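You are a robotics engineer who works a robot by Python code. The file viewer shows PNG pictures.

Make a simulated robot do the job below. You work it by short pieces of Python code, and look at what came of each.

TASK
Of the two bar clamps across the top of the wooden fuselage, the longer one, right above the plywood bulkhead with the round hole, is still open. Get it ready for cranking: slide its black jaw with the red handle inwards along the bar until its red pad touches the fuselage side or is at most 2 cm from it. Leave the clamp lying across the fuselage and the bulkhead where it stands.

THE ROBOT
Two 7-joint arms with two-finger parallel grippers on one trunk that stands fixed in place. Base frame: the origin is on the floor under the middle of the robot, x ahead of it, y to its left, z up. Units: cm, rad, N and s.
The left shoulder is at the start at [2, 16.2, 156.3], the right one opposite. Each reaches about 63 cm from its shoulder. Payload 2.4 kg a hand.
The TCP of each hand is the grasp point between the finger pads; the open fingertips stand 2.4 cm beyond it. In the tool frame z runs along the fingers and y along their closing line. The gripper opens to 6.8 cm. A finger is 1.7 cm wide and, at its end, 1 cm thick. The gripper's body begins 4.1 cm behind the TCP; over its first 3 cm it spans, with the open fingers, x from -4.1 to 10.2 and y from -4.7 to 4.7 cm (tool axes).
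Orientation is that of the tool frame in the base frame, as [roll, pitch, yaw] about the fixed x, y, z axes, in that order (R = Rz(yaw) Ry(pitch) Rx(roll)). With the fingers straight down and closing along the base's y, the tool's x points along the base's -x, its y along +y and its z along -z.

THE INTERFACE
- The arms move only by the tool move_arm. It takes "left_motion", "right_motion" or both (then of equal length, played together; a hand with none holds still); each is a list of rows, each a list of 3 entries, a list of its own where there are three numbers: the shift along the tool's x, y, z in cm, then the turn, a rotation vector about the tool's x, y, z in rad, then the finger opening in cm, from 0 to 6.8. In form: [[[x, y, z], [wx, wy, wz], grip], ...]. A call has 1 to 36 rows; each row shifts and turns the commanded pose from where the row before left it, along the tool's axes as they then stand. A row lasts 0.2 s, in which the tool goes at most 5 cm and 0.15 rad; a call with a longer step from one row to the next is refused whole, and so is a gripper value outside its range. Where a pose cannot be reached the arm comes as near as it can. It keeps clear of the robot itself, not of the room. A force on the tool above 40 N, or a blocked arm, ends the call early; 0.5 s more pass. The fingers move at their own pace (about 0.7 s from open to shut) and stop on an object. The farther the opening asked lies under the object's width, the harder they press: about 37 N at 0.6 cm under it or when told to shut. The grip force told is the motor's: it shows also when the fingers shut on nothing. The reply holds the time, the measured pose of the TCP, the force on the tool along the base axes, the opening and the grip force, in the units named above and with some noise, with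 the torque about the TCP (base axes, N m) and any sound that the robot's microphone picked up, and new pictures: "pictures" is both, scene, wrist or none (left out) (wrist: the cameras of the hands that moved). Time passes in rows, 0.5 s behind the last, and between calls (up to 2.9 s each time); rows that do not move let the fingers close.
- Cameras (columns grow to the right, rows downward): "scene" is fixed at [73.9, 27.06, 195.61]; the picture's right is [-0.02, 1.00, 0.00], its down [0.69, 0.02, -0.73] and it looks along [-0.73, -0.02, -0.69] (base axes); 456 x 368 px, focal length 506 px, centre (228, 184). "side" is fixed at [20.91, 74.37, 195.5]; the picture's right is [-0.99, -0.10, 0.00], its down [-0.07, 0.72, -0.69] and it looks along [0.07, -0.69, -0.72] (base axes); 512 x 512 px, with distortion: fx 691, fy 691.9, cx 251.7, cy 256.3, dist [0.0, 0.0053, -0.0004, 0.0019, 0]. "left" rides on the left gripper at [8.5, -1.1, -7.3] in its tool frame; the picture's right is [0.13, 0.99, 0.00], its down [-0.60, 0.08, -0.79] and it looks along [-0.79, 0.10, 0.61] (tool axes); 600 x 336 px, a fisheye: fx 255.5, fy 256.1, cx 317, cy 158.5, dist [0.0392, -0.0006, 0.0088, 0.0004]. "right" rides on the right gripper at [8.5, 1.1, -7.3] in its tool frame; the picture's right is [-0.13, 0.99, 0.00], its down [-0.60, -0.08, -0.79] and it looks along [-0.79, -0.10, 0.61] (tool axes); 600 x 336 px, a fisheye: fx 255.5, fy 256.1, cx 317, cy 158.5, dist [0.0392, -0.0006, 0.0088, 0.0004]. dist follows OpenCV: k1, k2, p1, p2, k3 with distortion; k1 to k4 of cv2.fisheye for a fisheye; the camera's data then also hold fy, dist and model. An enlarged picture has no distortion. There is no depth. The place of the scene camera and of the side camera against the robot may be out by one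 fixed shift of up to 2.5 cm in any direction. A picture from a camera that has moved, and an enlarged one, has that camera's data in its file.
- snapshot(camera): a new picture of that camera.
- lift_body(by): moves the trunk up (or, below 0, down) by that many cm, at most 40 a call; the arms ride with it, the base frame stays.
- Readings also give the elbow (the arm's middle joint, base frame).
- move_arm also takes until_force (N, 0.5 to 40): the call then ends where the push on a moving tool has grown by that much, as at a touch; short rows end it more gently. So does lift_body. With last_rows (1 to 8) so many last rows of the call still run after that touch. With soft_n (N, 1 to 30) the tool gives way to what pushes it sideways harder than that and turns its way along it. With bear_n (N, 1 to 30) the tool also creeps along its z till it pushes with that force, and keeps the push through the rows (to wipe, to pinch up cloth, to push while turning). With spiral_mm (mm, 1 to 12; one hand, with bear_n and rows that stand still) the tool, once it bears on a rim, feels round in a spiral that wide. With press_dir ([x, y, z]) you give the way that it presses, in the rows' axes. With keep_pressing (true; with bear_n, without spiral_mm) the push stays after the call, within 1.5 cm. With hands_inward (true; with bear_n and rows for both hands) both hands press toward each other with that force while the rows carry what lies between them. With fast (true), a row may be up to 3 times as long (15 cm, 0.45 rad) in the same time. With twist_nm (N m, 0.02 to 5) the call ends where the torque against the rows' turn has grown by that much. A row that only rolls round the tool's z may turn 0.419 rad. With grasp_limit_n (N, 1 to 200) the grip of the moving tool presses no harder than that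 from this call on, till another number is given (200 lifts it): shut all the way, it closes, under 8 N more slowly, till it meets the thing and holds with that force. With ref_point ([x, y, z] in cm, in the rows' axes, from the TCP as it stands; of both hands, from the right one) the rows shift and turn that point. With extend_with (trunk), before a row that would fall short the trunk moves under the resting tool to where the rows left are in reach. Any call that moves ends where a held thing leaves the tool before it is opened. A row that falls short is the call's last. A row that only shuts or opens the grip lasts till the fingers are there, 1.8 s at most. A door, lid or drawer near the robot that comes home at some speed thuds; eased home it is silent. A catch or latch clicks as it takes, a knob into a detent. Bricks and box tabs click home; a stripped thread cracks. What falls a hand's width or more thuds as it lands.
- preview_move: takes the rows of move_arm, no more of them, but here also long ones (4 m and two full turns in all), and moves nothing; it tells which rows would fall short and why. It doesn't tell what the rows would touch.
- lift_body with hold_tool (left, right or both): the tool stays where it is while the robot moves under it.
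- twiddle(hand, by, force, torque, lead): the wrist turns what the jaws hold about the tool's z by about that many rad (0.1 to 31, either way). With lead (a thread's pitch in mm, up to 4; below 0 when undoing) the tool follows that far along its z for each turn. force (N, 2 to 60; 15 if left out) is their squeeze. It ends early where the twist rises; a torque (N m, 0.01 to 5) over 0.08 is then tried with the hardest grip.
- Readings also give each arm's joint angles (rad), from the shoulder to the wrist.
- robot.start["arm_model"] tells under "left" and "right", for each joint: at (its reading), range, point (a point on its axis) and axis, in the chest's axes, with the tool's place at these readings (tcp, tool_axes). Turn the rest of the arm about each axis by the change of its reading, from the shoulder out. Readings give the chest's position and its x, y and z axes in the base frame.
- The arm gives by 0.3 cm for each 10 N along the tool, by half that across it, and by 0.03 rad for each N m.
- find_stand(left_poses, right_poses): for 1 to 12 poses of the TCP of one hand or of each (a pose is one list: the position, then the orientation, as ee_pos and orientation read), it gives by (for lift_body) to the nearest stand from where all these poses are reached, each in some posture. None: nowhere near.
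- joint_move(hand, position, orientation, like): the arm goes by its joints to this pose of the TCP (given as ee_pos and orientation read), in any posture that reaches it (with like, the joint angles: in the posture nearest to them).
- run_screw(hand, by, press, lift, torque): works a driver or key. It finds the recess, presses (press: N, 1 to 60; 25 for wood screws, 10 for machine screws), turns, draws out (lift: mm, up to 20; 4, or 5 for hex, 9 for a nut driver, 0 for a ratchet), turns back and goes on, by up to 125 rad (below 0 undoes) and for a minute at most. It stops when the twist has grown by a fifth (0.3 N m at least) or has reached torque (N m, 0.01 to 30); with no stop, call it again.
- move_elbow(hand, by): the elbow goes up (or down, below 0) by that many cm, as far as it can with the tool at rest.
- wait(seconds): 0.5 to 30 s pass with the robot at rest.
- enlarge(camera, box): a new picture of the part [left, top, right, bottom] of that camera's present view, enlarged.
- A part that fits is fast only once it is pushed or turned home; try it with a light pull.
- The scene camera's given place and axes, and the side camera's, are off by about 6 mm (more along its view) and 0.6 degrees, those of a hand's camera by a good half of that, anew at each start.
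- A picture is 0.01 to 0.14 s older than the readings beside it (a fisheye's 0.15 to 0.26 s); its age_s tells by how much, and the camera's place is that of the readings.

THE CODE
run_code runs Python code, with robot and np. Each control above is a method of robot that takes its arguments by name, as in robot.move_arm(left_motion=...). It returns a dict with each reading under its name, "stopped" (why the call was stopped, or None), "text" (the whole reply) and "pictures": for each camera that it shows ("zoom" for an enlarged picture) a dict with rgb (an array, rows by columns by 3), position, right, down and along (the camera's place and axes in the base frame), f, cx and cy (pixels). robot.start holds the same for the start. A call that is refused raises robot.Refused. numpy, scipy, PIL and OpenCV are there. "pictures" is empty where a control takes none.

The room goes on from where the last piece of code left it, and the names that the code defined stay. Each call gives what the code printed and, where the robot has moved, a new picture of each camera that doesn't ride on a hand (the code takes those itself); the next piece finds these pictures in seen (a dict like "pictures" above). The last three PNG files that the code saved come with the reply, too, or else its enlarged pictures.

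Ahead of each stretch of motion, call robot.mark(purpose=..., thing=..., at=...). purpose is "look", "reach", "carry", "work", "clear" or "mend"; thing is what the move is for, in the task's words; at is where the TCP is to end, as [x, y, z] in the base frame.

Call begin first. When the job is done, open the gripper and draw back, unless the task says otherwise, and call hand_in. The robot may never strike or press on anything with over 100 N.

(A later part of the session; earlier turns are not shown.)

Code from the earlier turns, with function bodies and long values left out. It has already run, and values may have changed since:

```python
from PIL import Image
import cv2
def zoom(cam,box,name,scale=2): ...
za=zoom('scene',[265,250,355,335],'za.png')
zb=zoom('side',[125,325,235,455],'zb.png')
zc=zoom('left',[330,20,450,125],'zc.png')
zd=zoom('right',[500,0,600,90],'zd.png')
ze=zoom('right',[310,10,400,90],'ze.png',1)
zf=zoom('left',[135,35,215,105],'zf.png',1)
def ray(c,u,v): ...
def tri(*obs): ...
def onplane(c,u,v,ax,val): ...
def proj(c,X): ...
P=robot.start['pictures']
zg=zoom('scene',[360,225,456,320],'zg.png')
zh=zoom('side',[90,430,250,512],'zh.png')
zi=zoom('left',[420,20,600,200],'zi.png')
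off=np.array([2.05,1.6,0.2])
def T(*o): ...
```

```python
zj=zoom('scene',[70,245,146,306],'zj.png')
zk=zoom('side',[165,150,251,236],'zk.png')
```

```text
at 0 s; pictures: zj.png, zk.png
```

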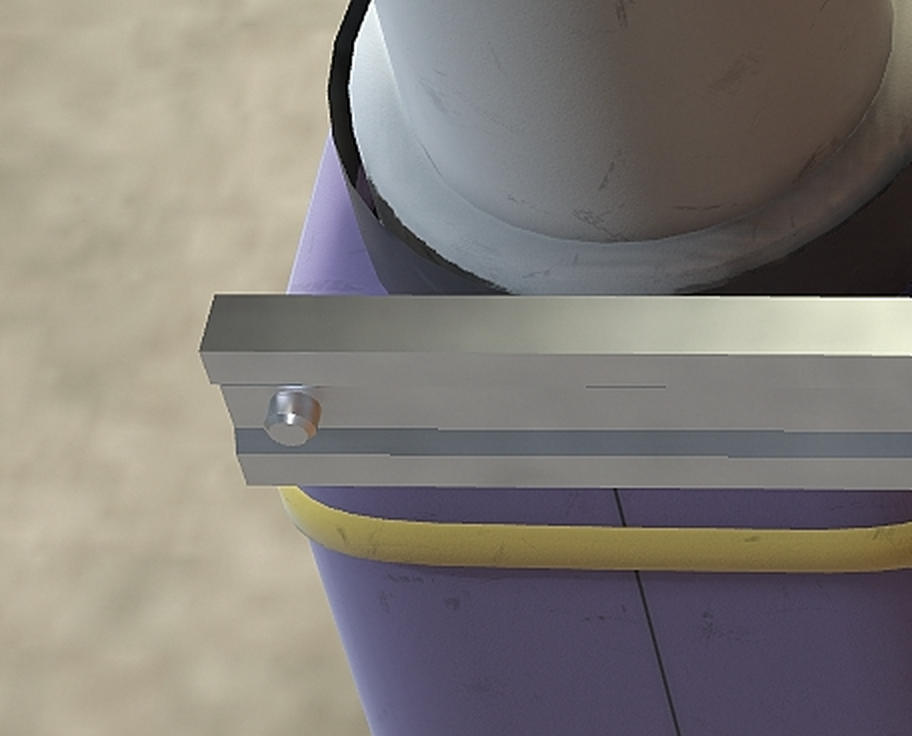

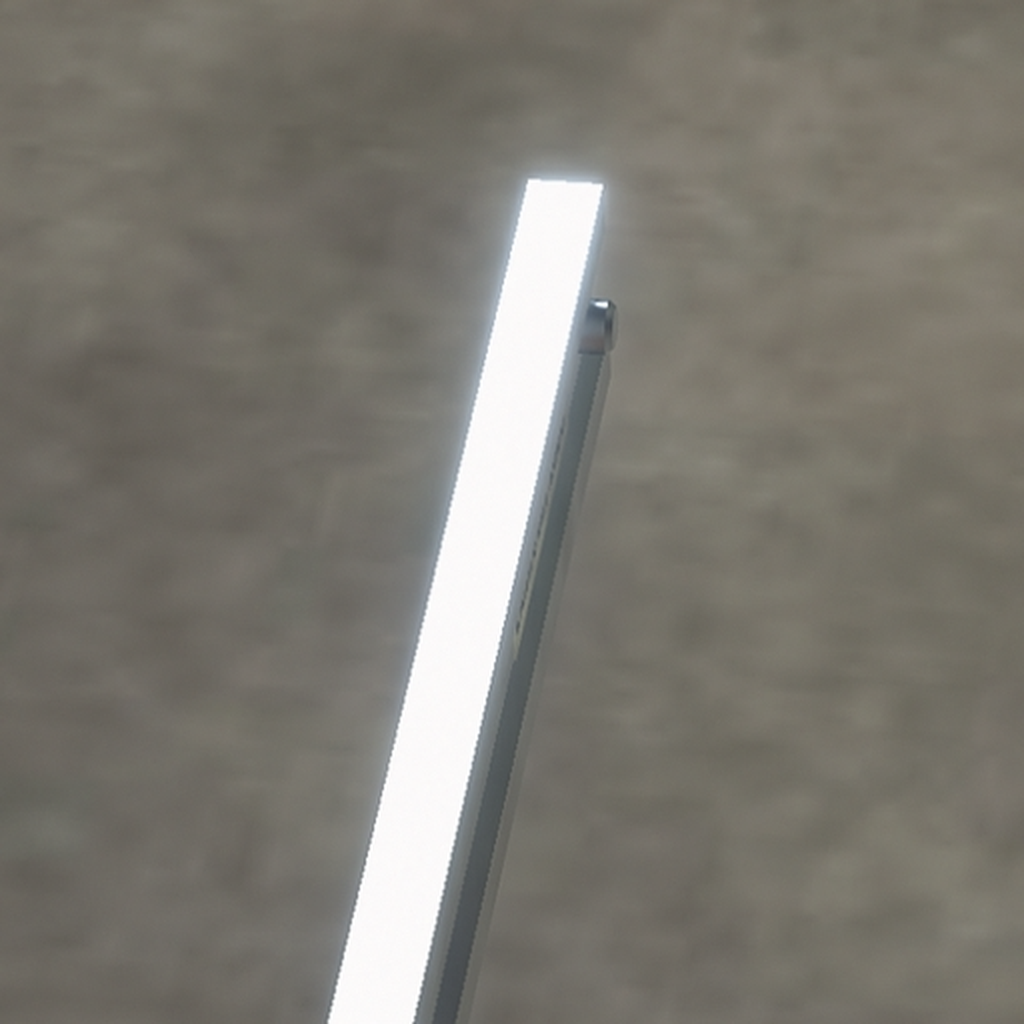

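```python
from scipy.optimize import least_squares
from scipy.spatial.transform import Rotation as Rot
cams={'sc':0,'sd':1,'L':2,'R':3}
pts={
 'end_top_n':[('R',ze,163.5,366),('L',zf,225,343),('sc',zj,215,294.5),('sd',zk,603,184)],
 'end_top_f':[('R',ze,167,414),('L',zf,240,375),('sc',zj,199,351),('sd',zk,528,180)],
 'end_bot_n':[('R',ze,158,279),('L',zf,277,283)],
 'jaw_n-':[('L',zc,477,889),('R',zd,893,1005),('sc',za,341,118),('sd',zb,512,95)],
 'jaw_n+':[('L',zc,615,903),('R',zd,980,992),('sc',za,477,118),('sd',zb,484,224)],
 'jaw_f+':[('sc',za,483,205),('sd',zb,337,212)],
 'jaw_f-':[('sc',za,345,205),('sd',zb,370,86),('R',zd,819,1071)],
 'pad':[('sc',za,545,596),('sd',zb,458,901)],
 'lon_in':[('sc',zg,502,346),('sd',zh,527,948),('L',zi,501,914)],
 'bulk':[('sc',zg,380,80),('sd',zh,941,856),('L',zi,556,840)],
 'wedge1':[('L',zi,343,575),('R',zd,491,416)],
 'wedge2':[('L',zi,279,730),('R',zd,335,765)],
 'screw':[('L',zc,161,344),('R',zd,162,962)],
}
# bar top near(-x) edge and far(+x) edge as lines
ln=[('L',zc,0,820),('L',zc,620,900),('L',zc,1200,967),('sc',za,0,174),('sc',za,910,180),('sc',zg,0,353),('sc',zg,910,358),('sd',zb,441,283),('sd',zb,277,1022),('sd',zh,296,1022),('sd',zk,414,1022),('R',zd,1198,973),('R',zd,2,1110),('R',ze,599,314)]
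lf=[('L',zc,0,866),('L',zc,1200,1015),('sc',za,0,216),('sc',za,910,222),('sc',zg,0,391),('sc',zg,910,397),('sd',zb,378,280),('sd',zb,208,1022),('sd',zh,232,1022),('sd',zk,329,1022),('R',zd,1198,999),('R',zd,2,1136),('R',ze,599,364)]
names=list(pts)
def cray(par,cn,c,u,v):
    i=cams[cn]; p,d=ray(c,u,v)
    dp=par[6*i:6*i+3]+(par[24:27] if i<2 else 0)
    return p+dp,Rot.from_rotvec(par[6*i+3:6*i+6]).apply(d)
def res(par):
    r=[]; X=par[29:].reshape(-1,3); b=np.array([par[27],1,par[28]]); b/=np.linalg.norm(b)
    for i in range(4):
        s=1 if i<2 else .6
        r+=list(par[6*i:6*i+3]/(0.4*s))+list(par[6*i+3:6*i+6]/(0.007*s))
    r+=list(par[24:27]/1.5)
    for k,n in enumerate(names):
        for cn,c,u,v in pts[n]:
            p,d=cray(par,cn,c,u,v); r+=list(np.cross(X[k]-p,d)/(0.03 if n.startswith('end') else 0.15 if n[0] in 'ws' else 0.08))
    for k,l in ((0,ln),(1,lf)):
        for cn,c,u,v in l:
            p,d=cray(par,cn,c,u,v); n=np.cross(d,b); r.append((X[k]-p)@n/np.linalg.norm(n)/0.04)
    return np.array(r)
x0=np.r_[np.zeros(24),-off,0,0,np.concatenate([tri(*[o[1:] for o in pts[n]])[0] for n in names])]
s=least_squares(res,x0); par=s.x
print(s.cost,par[:24].reshape(4,6).round(3),par[24:29].round(4))
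cov=np.linalg.inv(s.jac.T@s.jac); print('sd',np.sqrt(np.diag(cov))[27:41].round(3))
XX=dict(zip(names,par[29:].reshape(-1,3)))
for n in names: print(n,XX[n].round(2))
def cplane(cn,c,u,v,ax,val):
    p,d=cray(par,cn,c,u,v); return (p+d*(val-p[ax])/d[ax]).round(2)
zt=XX['lon_in'][2]
print('edge',cplane('sc',zg,400,484,2,zt),cplane('sc',zg,433,735,2,zt),cplane('sc',zg,380,352,2,zt),cplane('sd',zh,397,757,2,zt),cplane('sd',zh,297,737,2,zt),cplane('sd',zh,0,690,2,zt),cplane('L',zc,1033,1006,2,zt))
```

```text
15.217908242480881 [[-0.097 -0.057  0.151 -0.008  0.002  0.   ]
 [-0.001 -0.009 -0.192  0.001 -0.001 -0.002]
 [-0.212 -0.011  0.155  0.002  0.002  0.003]
 [ 0.247  0.035 -0.14   0.001 -0.001 -0.004]] [-1.3801 -0.9243 -0.5698  0.0019  0.0191]
sd [0.003 0.005 0.238 0.207 0.314 0.242 0.207 0.313 0.244 0.21  0.347 0.232
 0.256 0.27 ]
end_top_n [ 30.92   5.63 139.99]
end_top_f [ 31.72   5.63 139.99]
end_bot_n [ 30.96   5.67 137.37]
jaw_n- [ 30.47  33.8  141.42]
jaw_n+ [ 30.45  35.8  141.42]
jaw_f+ [ 32.24  35.76 141.53]
jaw_f- [ 32.19  33.74 141.39]
pad [ 31.38  38.16 129.5 ]
lon_in [ 28.74  48.94 138.1 ]
bulk [ 23.46  47.59 139.18]
wedge1 [19.89 47.23 90.85]
wedge2 [34.54 45.79 90.86]
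screw [47.26 37.62 89.01]
edge [ 31.75  46.5  138.1 ] [ 36.72  46.01 138.1 ] [ 28.9   46.73 138.1 ] [ 31.02  46.47 138.1 ] [ 32.44  46.32 138.1 ] [ 36.66  46.05 138.1 ] [ 34.02  45.44 138.1 ]
at 0 s; pictures: none, as the robot has not moved
```

```python
def Rm(o): return Rot.from_euler('xyz',o)
def rows_from(p0,R0,path):
    rows=[]; p=np.array(p0,float); R=R0
    for q,Q,g in path:
        rows.append([R.inv().apply(np.array(q)-p).tolist(),(R.inv()*Q).as_rotvec().tolist(),float(g)]); p=np.array(q,float); R=Q
    return rows
p0=np.array(robot.start['left_ee_pos']); R0=Rm(robot.start['left_orientation'])
Rg=Rm([np.pi,0,-np.pi/2])
p1=np.array([31.3,34.7,146.5])
N=14; rv=(Rg*R0.inv()).as_rotvec()
w=np.array([.4,.8]+[1]*(N-4)+[.7,.3]); ss=np.cumsum(w)/w.sum()
ctrl=np.array([31.3,34.7,154.0])
path=[((1-t)**2*p0+2*t*(1-t)*ctrl+t*t*p1,Rot.from_rotvec(rv*t)*R0,6.8 if t<.5 else 4.6) for t in ss]
rows=rows_from(p0,R0,path)
print(max(np.linalg.norm(r[1]) for r in rows))
full=rows_from(p0,R0,path+[([31.3,34.7,143],Rg,4.6),([31.3,34.7,140],Rg,4.6),([31.3,39,140.1],Rg,4.6),([31.3,43,140.2],Rg,4.6),([31.3,43,150],Rg,4.6)])
print(robot.preview_move(left_motion=full)['text'])
```

```text
0.12870565150604266
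every row is in reach
at 0 s; pictures: scene, side
```

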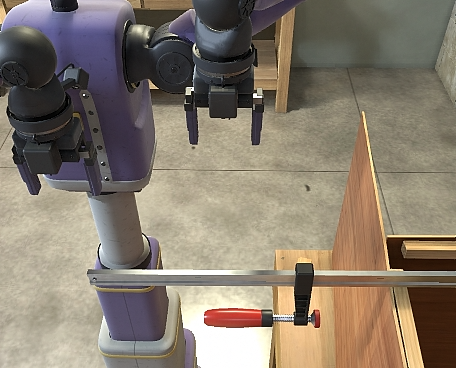

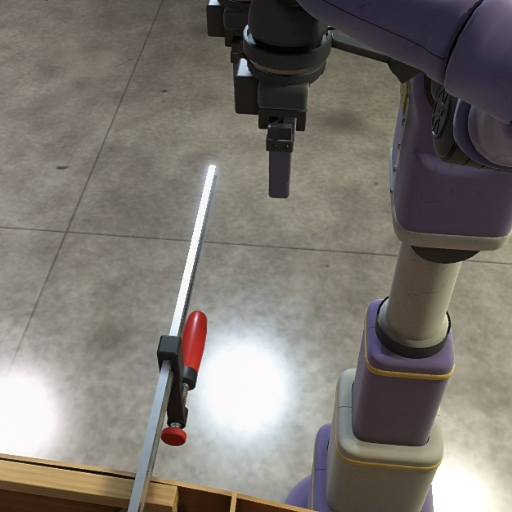

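```python
robot.mark(purpose='reach',thing='black jaw with the red handle',at=[31.3,34.7,140.0])
r=robot.move_arm(left_motion=rows,pictures='wrist')
print(r['text'])
cp,cR=p1.copy(),Rg
W1=robot.snapshot(camera='left')['pictures']['left']
Image.fromarray(W1['rgb']).resize((1200,672),Image.LANCZOS).save('w1.png')
u,v=proj(W1,[31.3,34.7,141.5]); print(u,v)
zl=zoom('left',[int(u-70),max(0,int(v-80)),int(u+70),max(0,int(v-80))+140],'zl.png')
zm=zoom('side',[100,260,250,410],'zm.png')
```

```text
time: 4.0
left_ee_pos: [31.12, 34.49, 146.67]
left_orientation: [3.139, 0.003, -1.572]
left_ft_force: [0.0, 0.2, 0.2]
left_wrist_torque: [0.01, -0.01, -0.01]
left_grip_width: 4.57
left_gripper_force: 0.0
left_joint angles: [-0.309, 2.286, 0.0, 1.696, -0.895, 1.178, -1.466]
left_elbow: [9.37, 34.26, 170.56]
right_ee_pos: [27.41, 4.34, 153.53]
right_orientation: [-3.141, -0.002, -3.141]
right_ft_force: [0.9, -0.4, -0.6]
right_wrist_torque: [-0.02, -0.01, -0.01]
right_grip_width: 6.8
right_gripper_force: 0.1
right_joint angles: [1.885, 0.154, -1.337, 1.663, -1.229, 1.808, -1.552]
right_elbow: [24.48, -17.37, 164.2]
left joints allow a turn about the tool's z of: [1.571, -4.712]
trunk travel left (down, up): [-77.5, 7.4]
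chest position: [0.63, 0.37, 156.22]
chest axes: [[1.0, 0.0, -0.0045], [0.0, 1.0, -0.0021], [0.0045, 0.0021, 1.0]]
312.1523250469834 80.05623502526178
at 4 s; pictures: scene, side, w1.png, zl.png, zm.png
```

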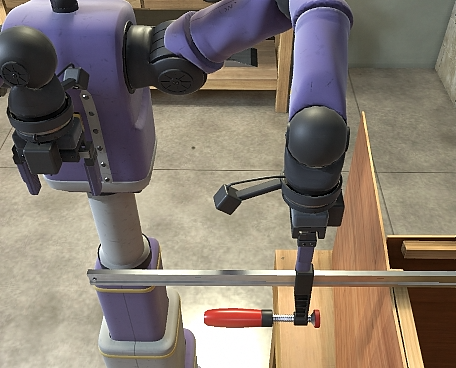

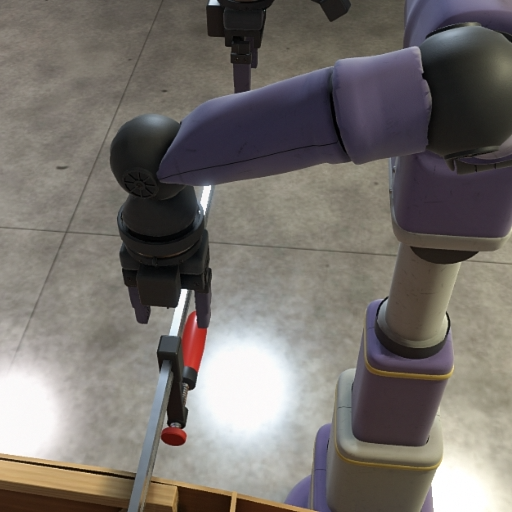

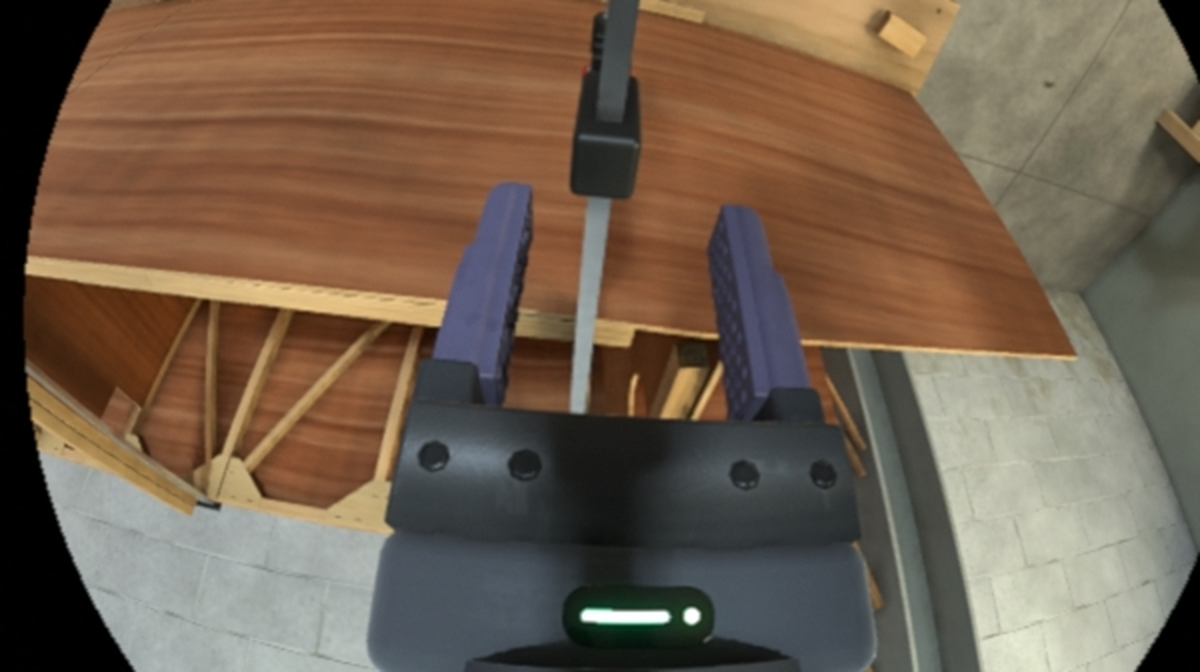

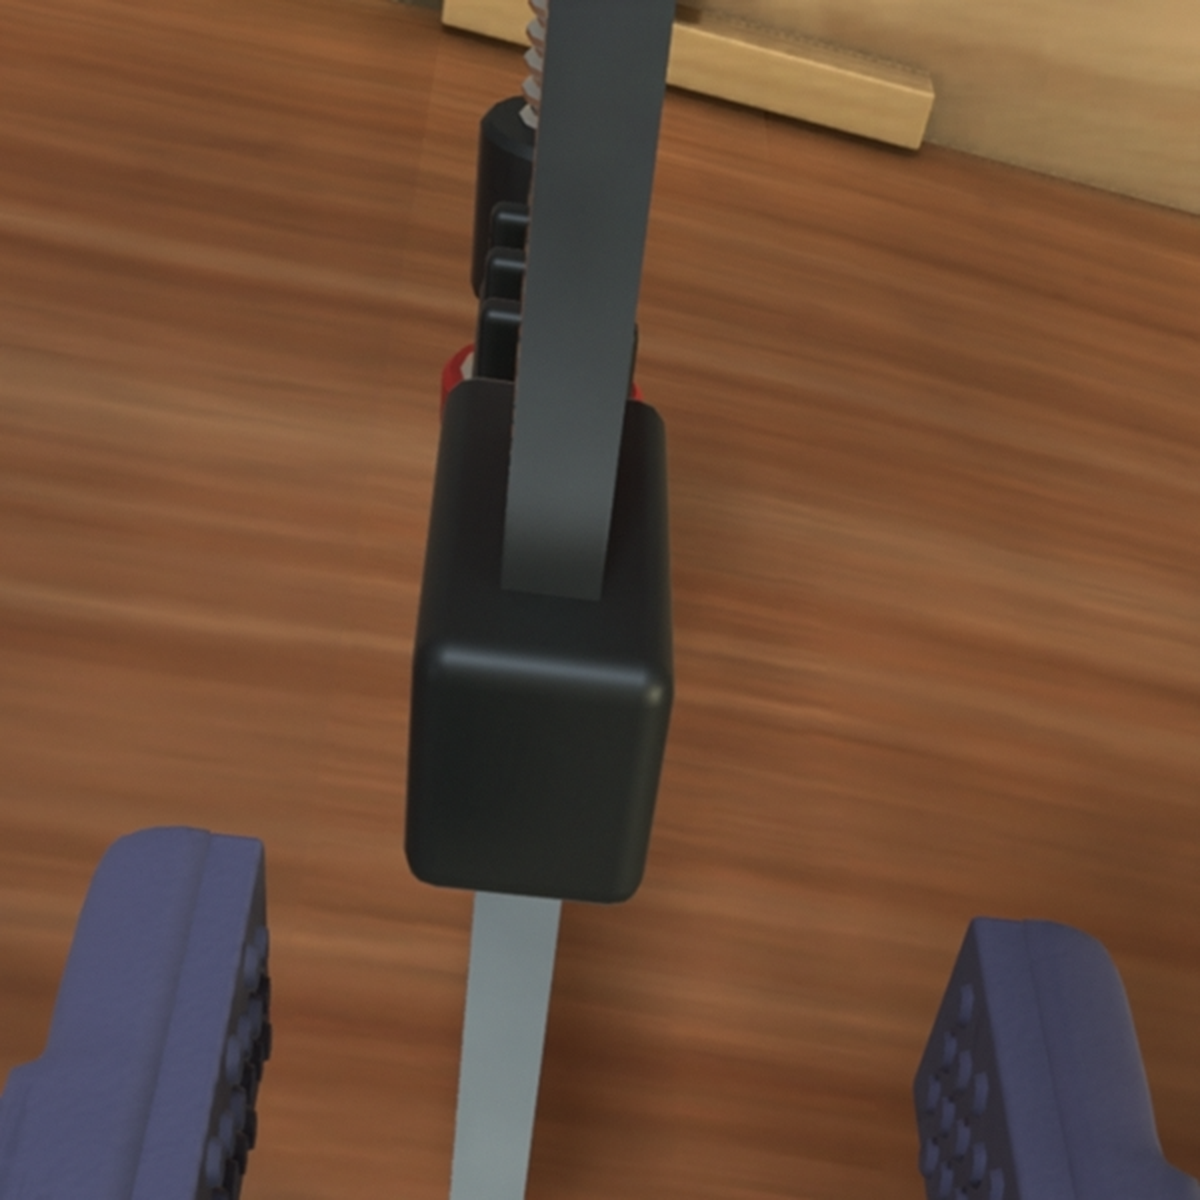

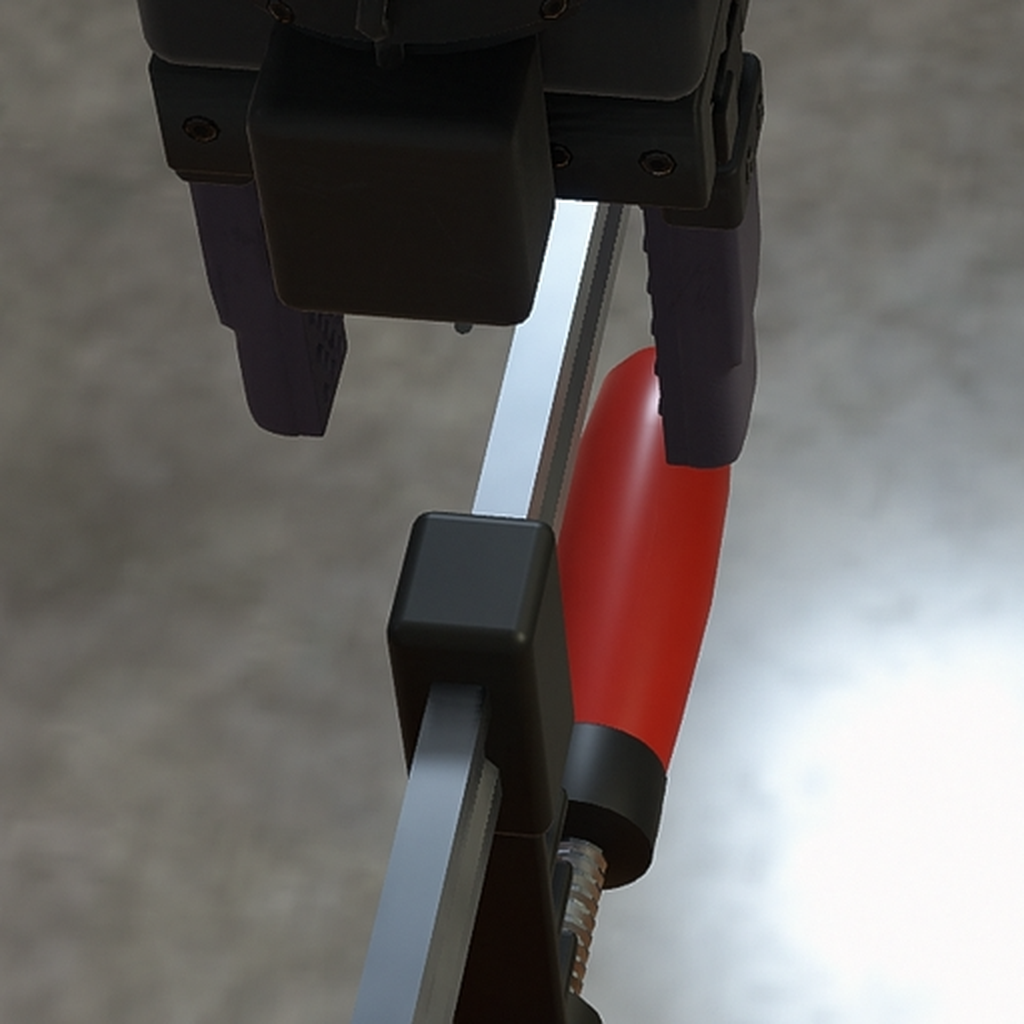

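```python
zt=146.67-2.4
a=onplane(zl,260,840,2,zt); b=onplane(zl,975,919,2,zt); print('fingers wrist',a,b,(a+b)/2)
for z in (141.2,141.5,141.8):
    print(z,'jaw',onplane(zl,545,668,2,z),onplane(zl,521,894,2,z),onplane(zl,409,765,2,z-.2),onplane(zl,660,790,2,z-.2))
for z in (140.3,140.6,140.9):
    print(z,'bar',onplane(zl,502,588,2,z),onplane(zl,601,600,2,z),onplane(zl,549,0,2,z-.1),onplane(zl,675,10,2,z-.1),onplane(zl,451,1198,2,z+.15),onplane(zl,524,1198,2,z+.15))
a=cplane('sd',zm,323,435,2,zt); b=cplane('sd',zm,666,463,2,zt); print('fingers side',a,b,(a+b)/2)
print('jaw side',cplane('sd',zm,472,577,2,141.5))
print('edge wrist',[onplane(W1,u/2,v/2,2,138.1) for u,v in ((560,315),(610,321))])
print('bar wrist far',onplane(W1,579/2,408/2,2,141.0))
```

```text
fingers wrist [ 33.62  33.71 144.27] [ 28.92  33.75 144.27] [ 31.27  33.73 144.27]
141.2 jaw [ 31.84  34.24 141.2 ] [ 31.86  36.46 141.2 ] [ 32.87  35.41 141.  ] [ 30.79  35.39 141.  ]
141.5 jaw [ 31.85  34.05 141.5 ] [ 31.87  36.21 141.5 ] [ 32.85  35.19 141.3 ] [ 30.82  35.17 141.3 ]
141.8 jaw [ 31.86  33.85 141.8 ] [ 31.87  35.96 141.8 ] [ 32.84  34.97 141.6 ] [ 30.85  34.95 141.6 ]
140.3 bar [ 32.22  34.16 140.3 ] [ 31.43  34.16 140.3 ] [ 32.2   30.19 140.2 ] [ 31.41  30.14 140.2 ] [ 32.28  41.35 140.45] [ 31.49  41.25 140.45]
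140.6 bar [ 32.22  33.98 140.6 ] [ 31.45  33.98 140.6 ] [ 32.2  30.1 140.5] [ 31.42  30.05 140.5 ] [ 32.28  41.01 140.75] [ 31.51  40.91 140.75]
140.9 bar [ 32.22  33.8  140.9 ] [ 31.46  33.8  140.9 ] [ 32.2   30.01 140.8 ] [ 31.44  29.96 140.8 ] [ 32.28  40.67 141.05] [ 31.52  40.57 141.05]
fingers side [ 33.18  34.66 144.27] [ 28.46  34.68 144.27] [ 30.82  34.67 144.27]
jaw side [ 31.34  34.81 141.5 ]
edge wrist [array([ 33.25,  46.89, 138.1 ]), array([ 30.66,  47.07, 138.1 ])]
bar wrist far [ 31.92  51.42 141.  ]
at 4 s; pictures: none, as the robot has not moved
```

```python
def shifts(ds,g):
    gs=g if hasattr(g,'__len__') else [g]*len(ds)
    return [[Rg.inv().apply(np.array(d,float)).tolist(),[0,0,0],float(x)] for d,x in zip(ds,gs)]
r=robot.move_arm(left_motion=shifts([[.3,.3,-1.3],[.22,.25,-1.7],[0,0,-1.7],[0,0,-1.2],[0,0,-.6]],4.6),pictures='wrist')
print(r['text'])
W2=robot.snapshot(camera='left')['pictures']['left']
Image.fromarray(W2['rgb']).resize((1200,672),Image.LANCZOS).save('w2.png')
zn=zoom('left',[230,60,400,230],'zn.png')
```

```text
time: 5.4
left_ee_pos: [31.67, 35.01, 140.13]
left_orientation: [3.137, 0.003, -1.572]
left_ft_force: [0.1, 0.2, 0.0]
left_wrist_torque: [0.02, -0.01, -0.01]
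left_grip_width: 4.57
left_gripper_force: 0.1
left_joint angles: [-0.517, 2.239, 0.016, 1.695, -0.976, 0.993, -1.44]
left_elbow: [11.85, 34.95, 168.23]
right_ee_pos: [27.46, 4.35, 153.53]
right_orientation: [-3.141, -0.002, -3.141]
right_ft_force: [-0.6, -0.3, -0.5]
right_wrist_torque: [-0.01, -0.04, 0.0]
right_grip_width: 6.8
right_gripper_force: 0.0
right_joint angles: [1.885, 0.154, -1.337, 1.663, -1.229, 1.808, -1.552]
right_elbow: [24.48, -17.37, 164.2]
left joints allow a turn about the tool's z of: [1.571, -4.712]
trunk travel left (down, up): [-77.5, 7.4]
chest position: [0.67, 0.38, 156.22]
chest axes: [[1.0, 0.0, -0.0047], [0.0, 1.0, -0.0023], [0.0047, 0.0023, 1.0]]
at 5 s; pictures: scene, side, w2.png, zn.png
```

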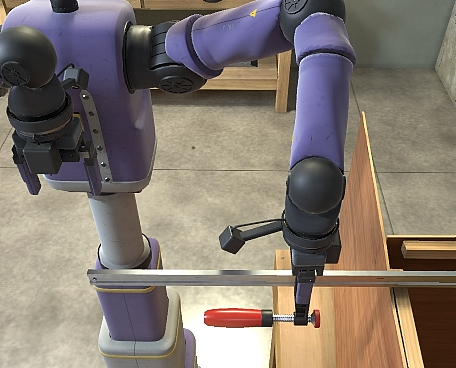

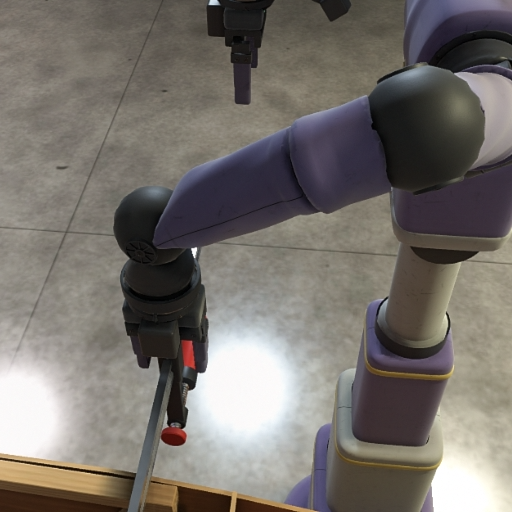

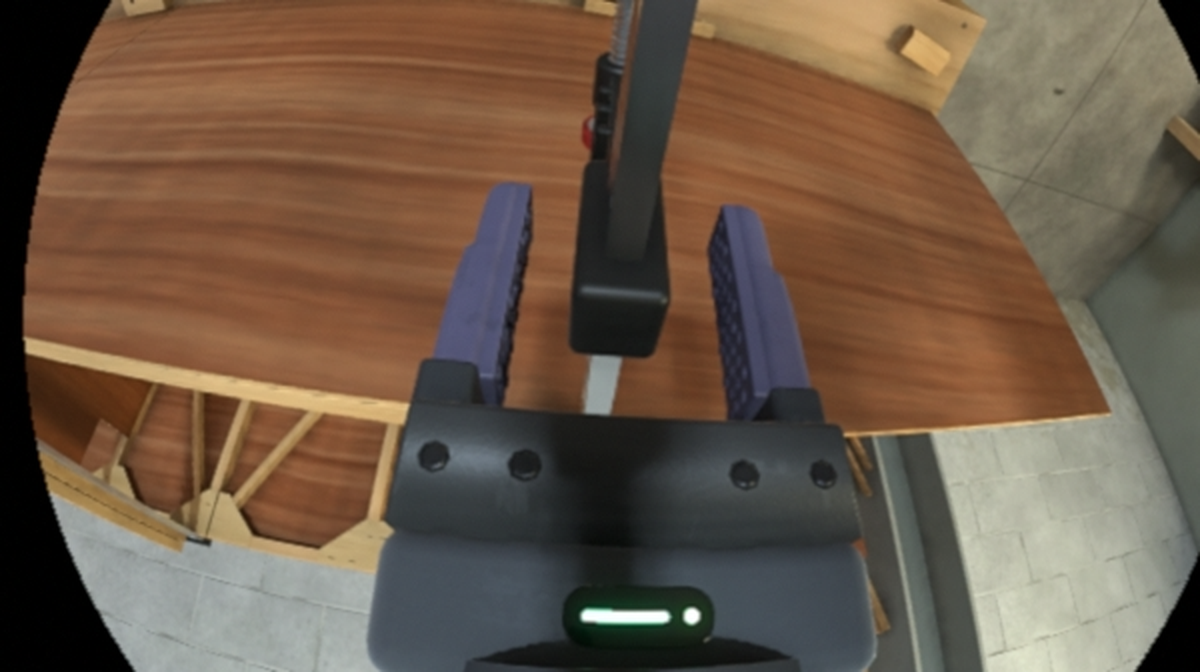

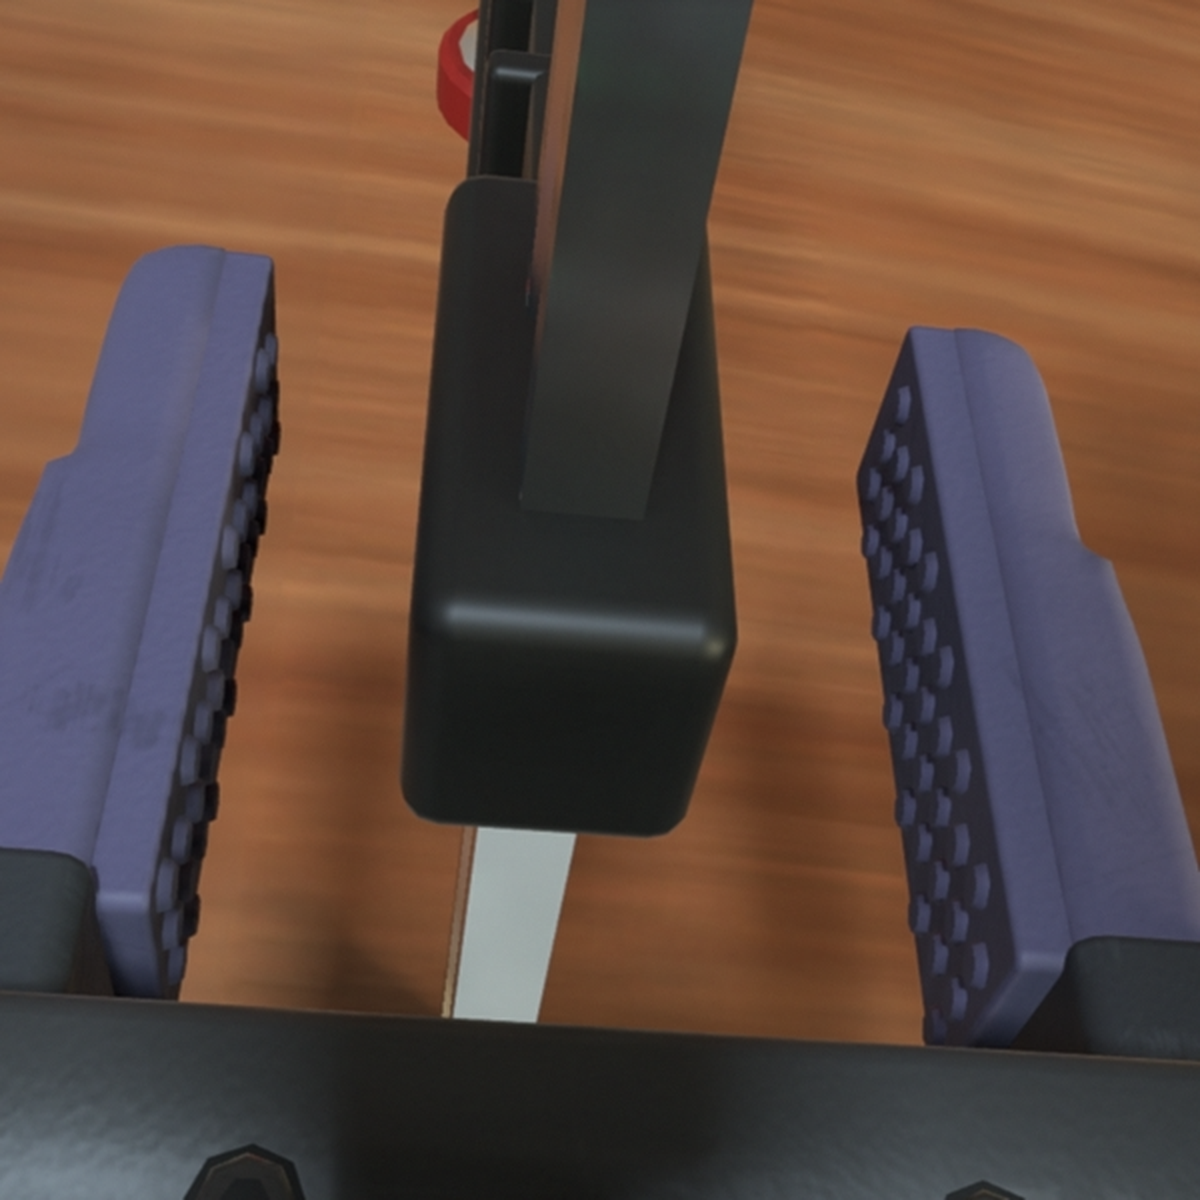

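```python
r=robot.move_arm(left_motion=shifts([[0,0,0]],0),grasp_limit_n=20)
print({k:r[k] for k in ('stopped','left_ee_pos','left_ft_force','left_wrist_torque','left_grip_width','left_gripper_force')})
bdir=np.array([0.004,1,0.017])
if r['stopped'] is None and 1.5<r['left_grip_width']<2.6 and np.linalg.norm(r['left_ft_force'])<8:
    robot.mark(purpose='work',thing='black jaw with the red handle',at=[31.7,43.0,140.25])
    r=robot.move_arm(left_motion=shifts([bdir*.5]*3,0),until_force=15)
    print(r['text'])
zo=zoom('scene',[70,245,146,306],'zo.png')
zp=zoom('scene',[270,230,420,350],'zp.png')
```

```text
{'stopped': None, 'left_ee_pos': [31.71, 35.03, 140.09], 'left_ft_force': [2.3, 0.6, 0.7], 'left_wrist_torque': [0.25, -0.04, -0.01], 'left_grip_width': 2.08, 'left_gripper_force': 18.8}
time: 8.1
left_ee_pos: [31.63, 36.36, 140.11]
left_orientation: [3.141, -0.001, -1.571]
left_ft_force: [2.4, -5.6, 0.0]
left_wrist_torque: [0.19, -0.09, -0.01]
left_grip_width: 2.1
left_gripper_force: 18.8
left_joint angles: [-0.506, 2.201, 0.002, 1.649, -0.979, 1.014, -1.497]
left_elbow: [11.18, 35.29, 167.19]
right_ee_pos: [27.45, 4.32, 153.53]
right_orientation: [-3.141, -0.002, -3.141]
right_ft_force: [0.2, 0.0, -0.9]
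right_wrist_torque: [-0.04, -0.01, 0.0]
right_grip_width: 6.8
right_gripper_force: 0.0
right_joint angles: [1.887, 0.145, -1.337, 1.662, -1.229, 1.808, -1.546]
right_elbow: [24.71, -17.43, 164.15]
left joints allow a turn about the tool's z of: [1.571, -4.887]
trunk travel left (down, up): [-77.5, 7.4]
chest position: [0.86, 0.17, 156.2]
chest axes: [[1.0, -0.0001, -0.0056], [0.0001, 1.0, -0.0006], [0.0056, 0.0006, 1.0]]
at 8 s; pictures: scene, side, zo.png, zp.png
```

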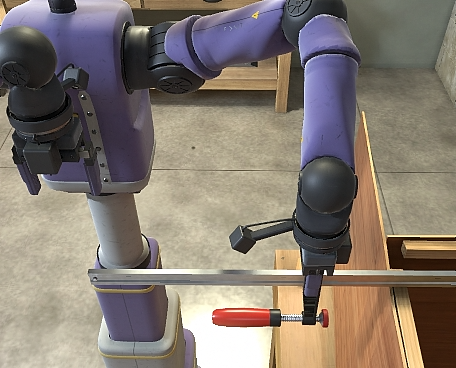

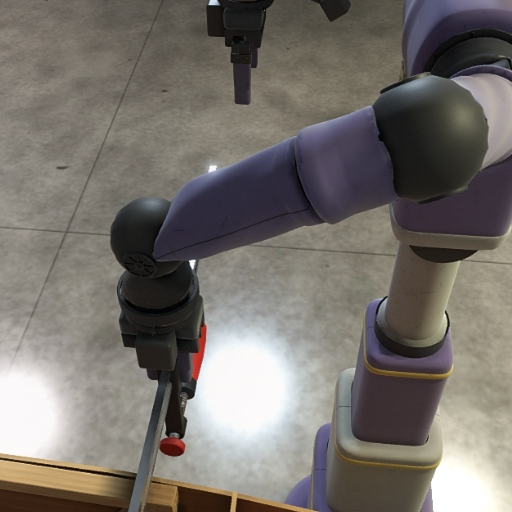

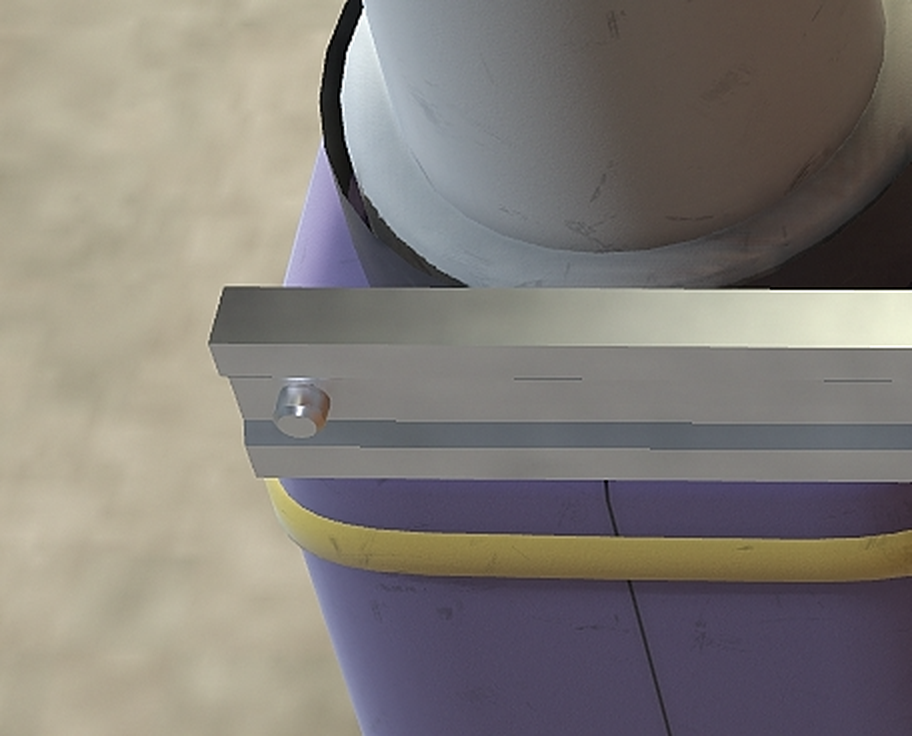

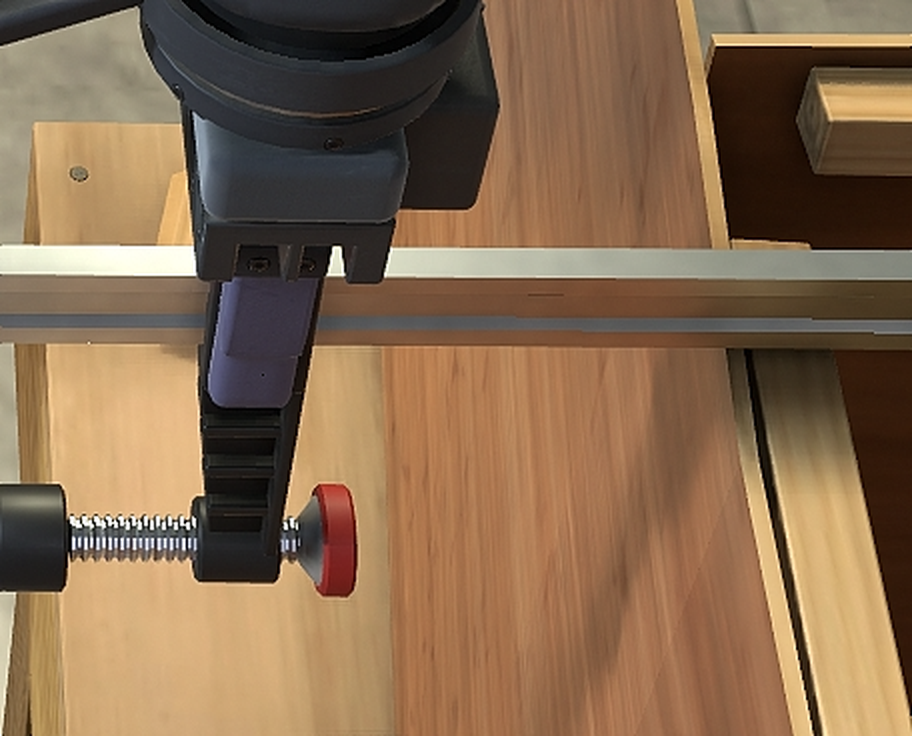

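```python
bdir=np.array([0.012,1,0.017])
r=robot.move_arm(left_motion=shifts([bdir*.5]*8,0),until_force=8)
print(r['text'])
zo=zoom('scene',[70,245,146,306],'zo.png')
zp=zoom('scene',[270,230,420,350],'zp.png')
zq=zoom('side',[100,380,232,512],'zq.png')
```

```text
time: 10.2
left_ee_pos: [31.54, 40.42, 140.21]
left_orientation: [3.14, -0.002, -1.574]
left_ft_force: [-0.2, -6.0, -1.1]
left_wrist_torque: [0.01, -0.03, -0.01]
left_grip_width: 2.1
left_gripper_force: 18.1
left_joint angles: [-0.553, 2.136, 0.023, 1.463, -0.96, 1.093, -1.663]
left_elbow: [10.85, 36.3, 165.77]
right_ee_pos: [27.35, 4.25, 153.44]
right_orientation: [-3.141, -0.002, -3.141]
right_ft_force: [-0.4, -0.1, 0.5]
right_wrist_torque: [-0.02, 0.01, 0.01]
right_grip_width: 6.8
right_gripper_force: 0.0
right_joint angles: [1.885, 0.145, -1.337, 1.656, -1.23, 1.808, -1.552]
right_elbow: [24.84, -16.96, 164.23]
left joints allow a turn about the tool's z of: [1.396, -5.061]
trunk travel left (down, up): [-77.5, 7.4]
chest position: [0.59, 0.07, 156.18]
chest axes: [[1.0, 0.0, -0.0044], [0.0, 1.0, -0.0006], [0.0044, 0.0006, 1.0]]
at 10 s; pictures: scene, side, zo.png, zp.png, zq.png
```

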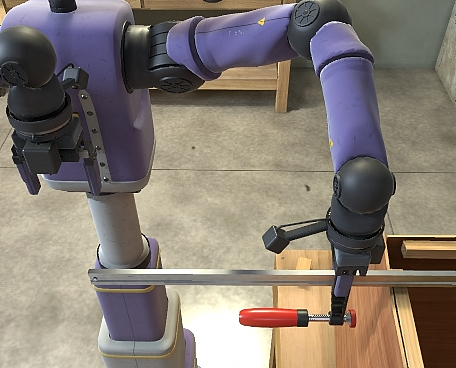

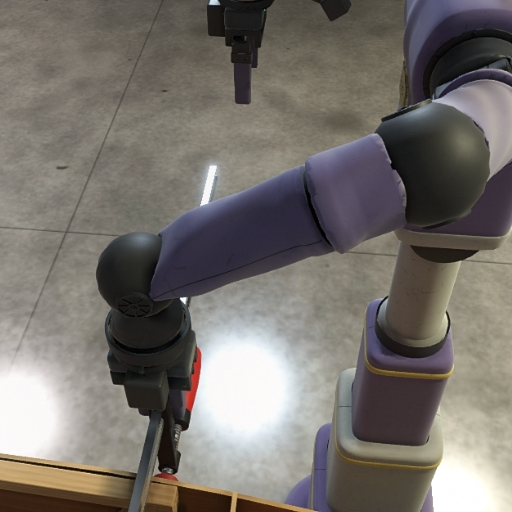

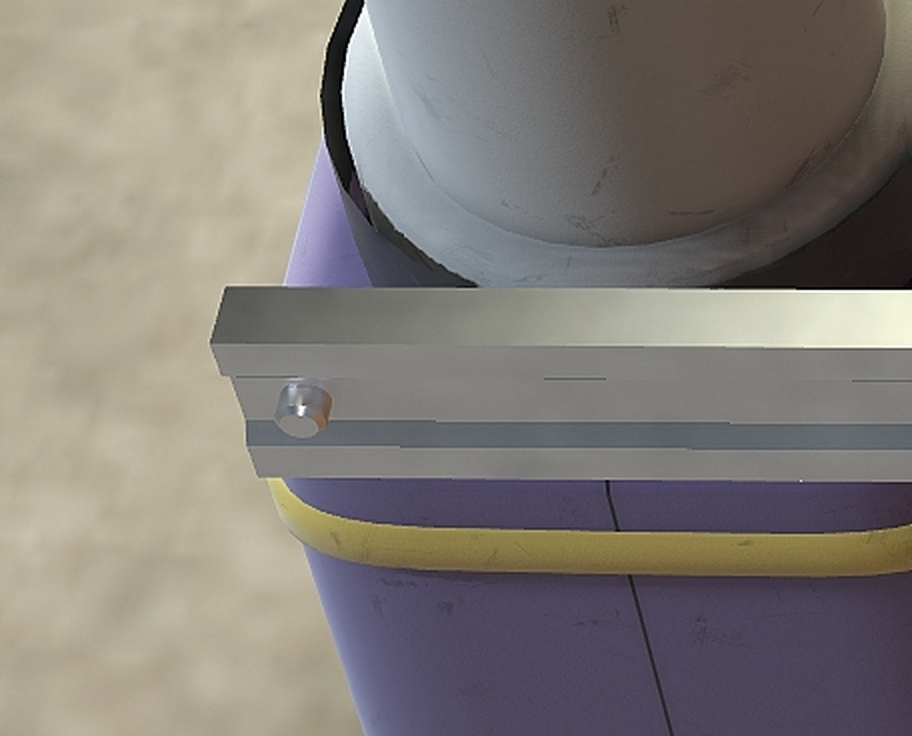

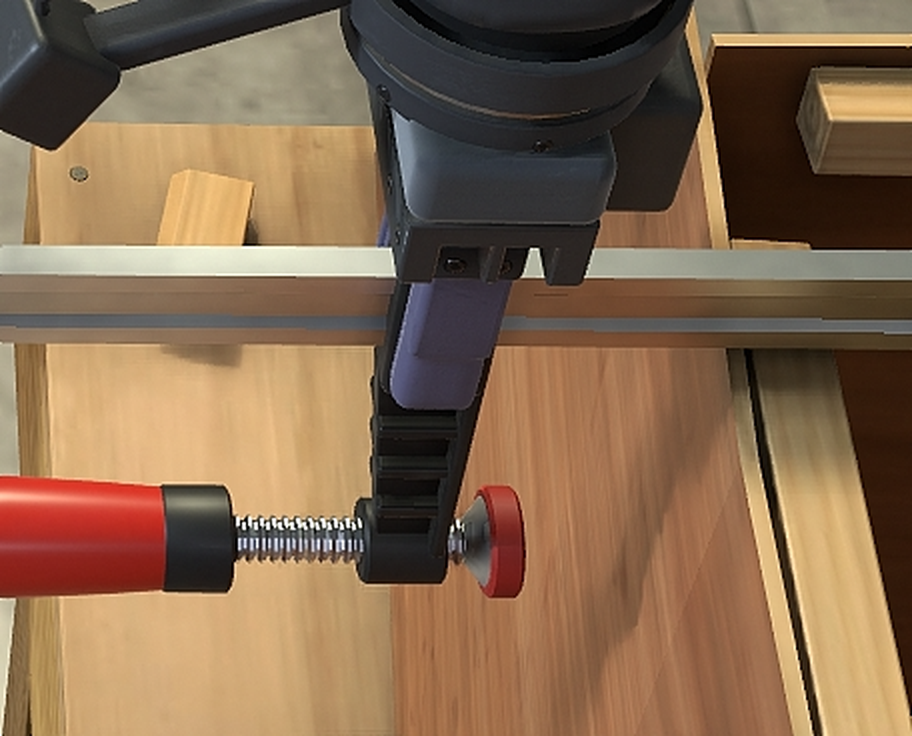

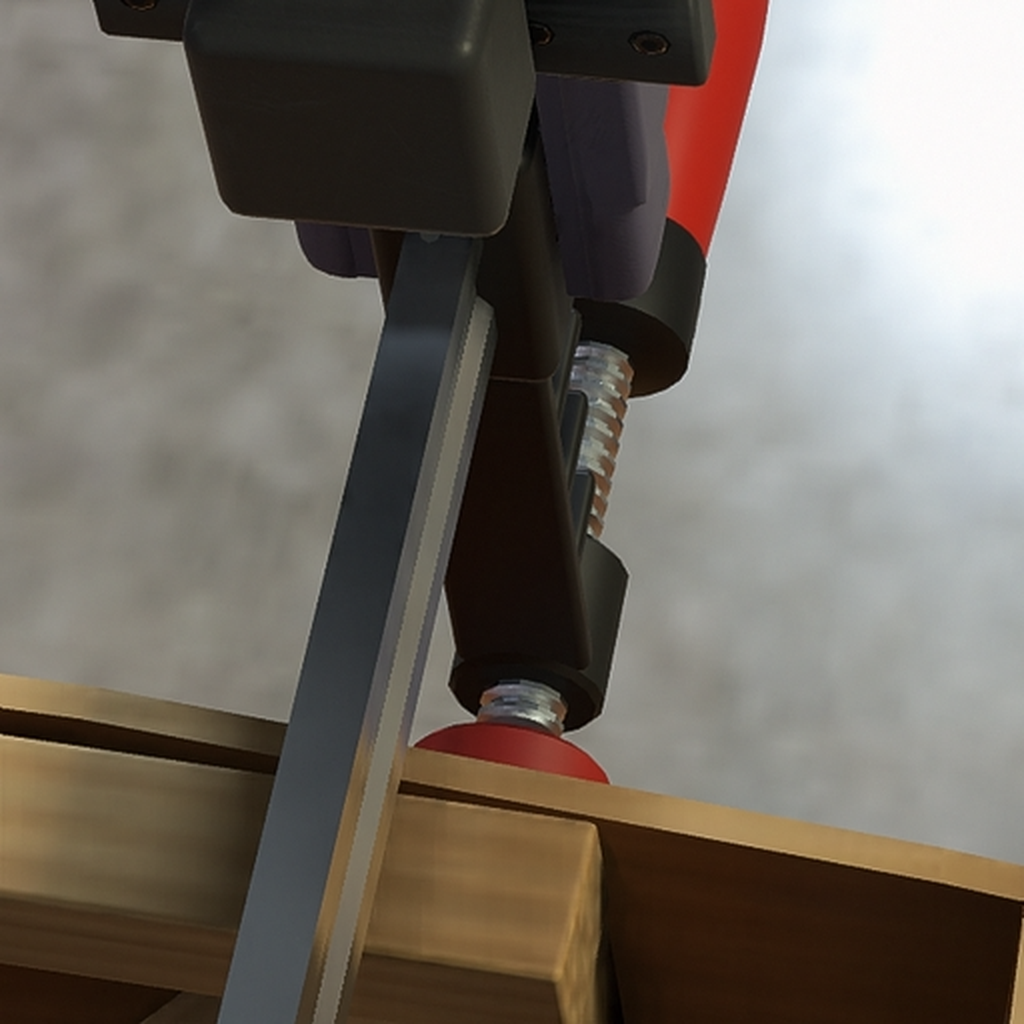

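```python
bdir=np.array([0.012,1,0.012])
r=robot.move_arm(left_motion=shifts([bdir*s for s in (.45,.45,.4,.35,.3,.25,.2,.15,.1)],0),until_force=4)
print(r['text'])
zp=zoom('scene',[320,255,420,345],'zp.png')
zq=zoom('side',[100,380,232,512],'zq.png')
zr=zoom('left',[255,10,355,110],'zr.png')
```

```text
time: 12.5
left_ee_pos: [31.65, 43.13, 140.2]
left_orientation: [3.14, -0.003, -1.572]
left_ft_force: [-1.6, -6.0, -0.3]
left_wrist_torque: [-0.05, -0.03, 0.02]
left_grip_width: 2.1
left_gripper_force: 18.2
left_joint angles: [-0.613, 2.105, 0.058, 1.319, -0.937, 1.143, -1.78]
left_elbow: [10.86, 36.7, 164.81]
right_ee_pos: [27.35, 4.26, 153.44]
right_orientation: [-3.141, -0.002, -3.141]
right_ft_force: [0.5, 0.5, -0.1]
right_wrist_torque: [-0.01, -0.01, -0.02]
right_grip_width: 6.8
right_gripper_force: 0.0
right_joint angles: [1.885, 0.145, -1.339, 1.655, -1.23, 1.808, -1.553]
right_elbow: [24.84, -16.96, 164.23]
left joints allow a turn about the tool's z of: [1.222, -5.236]
trunk travel left (down, up): [-77.5, 7.4]
chest position: [0.56, 0.07, 156.18]
chest axes: [[1.0, 0.0, -0.0042], [0.0, 1.0, -0.0006], [0.0042, 0.0006, 1.0]]
at 12 s; pictures: scene, side, zp.png, zq.png, zr.png
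```

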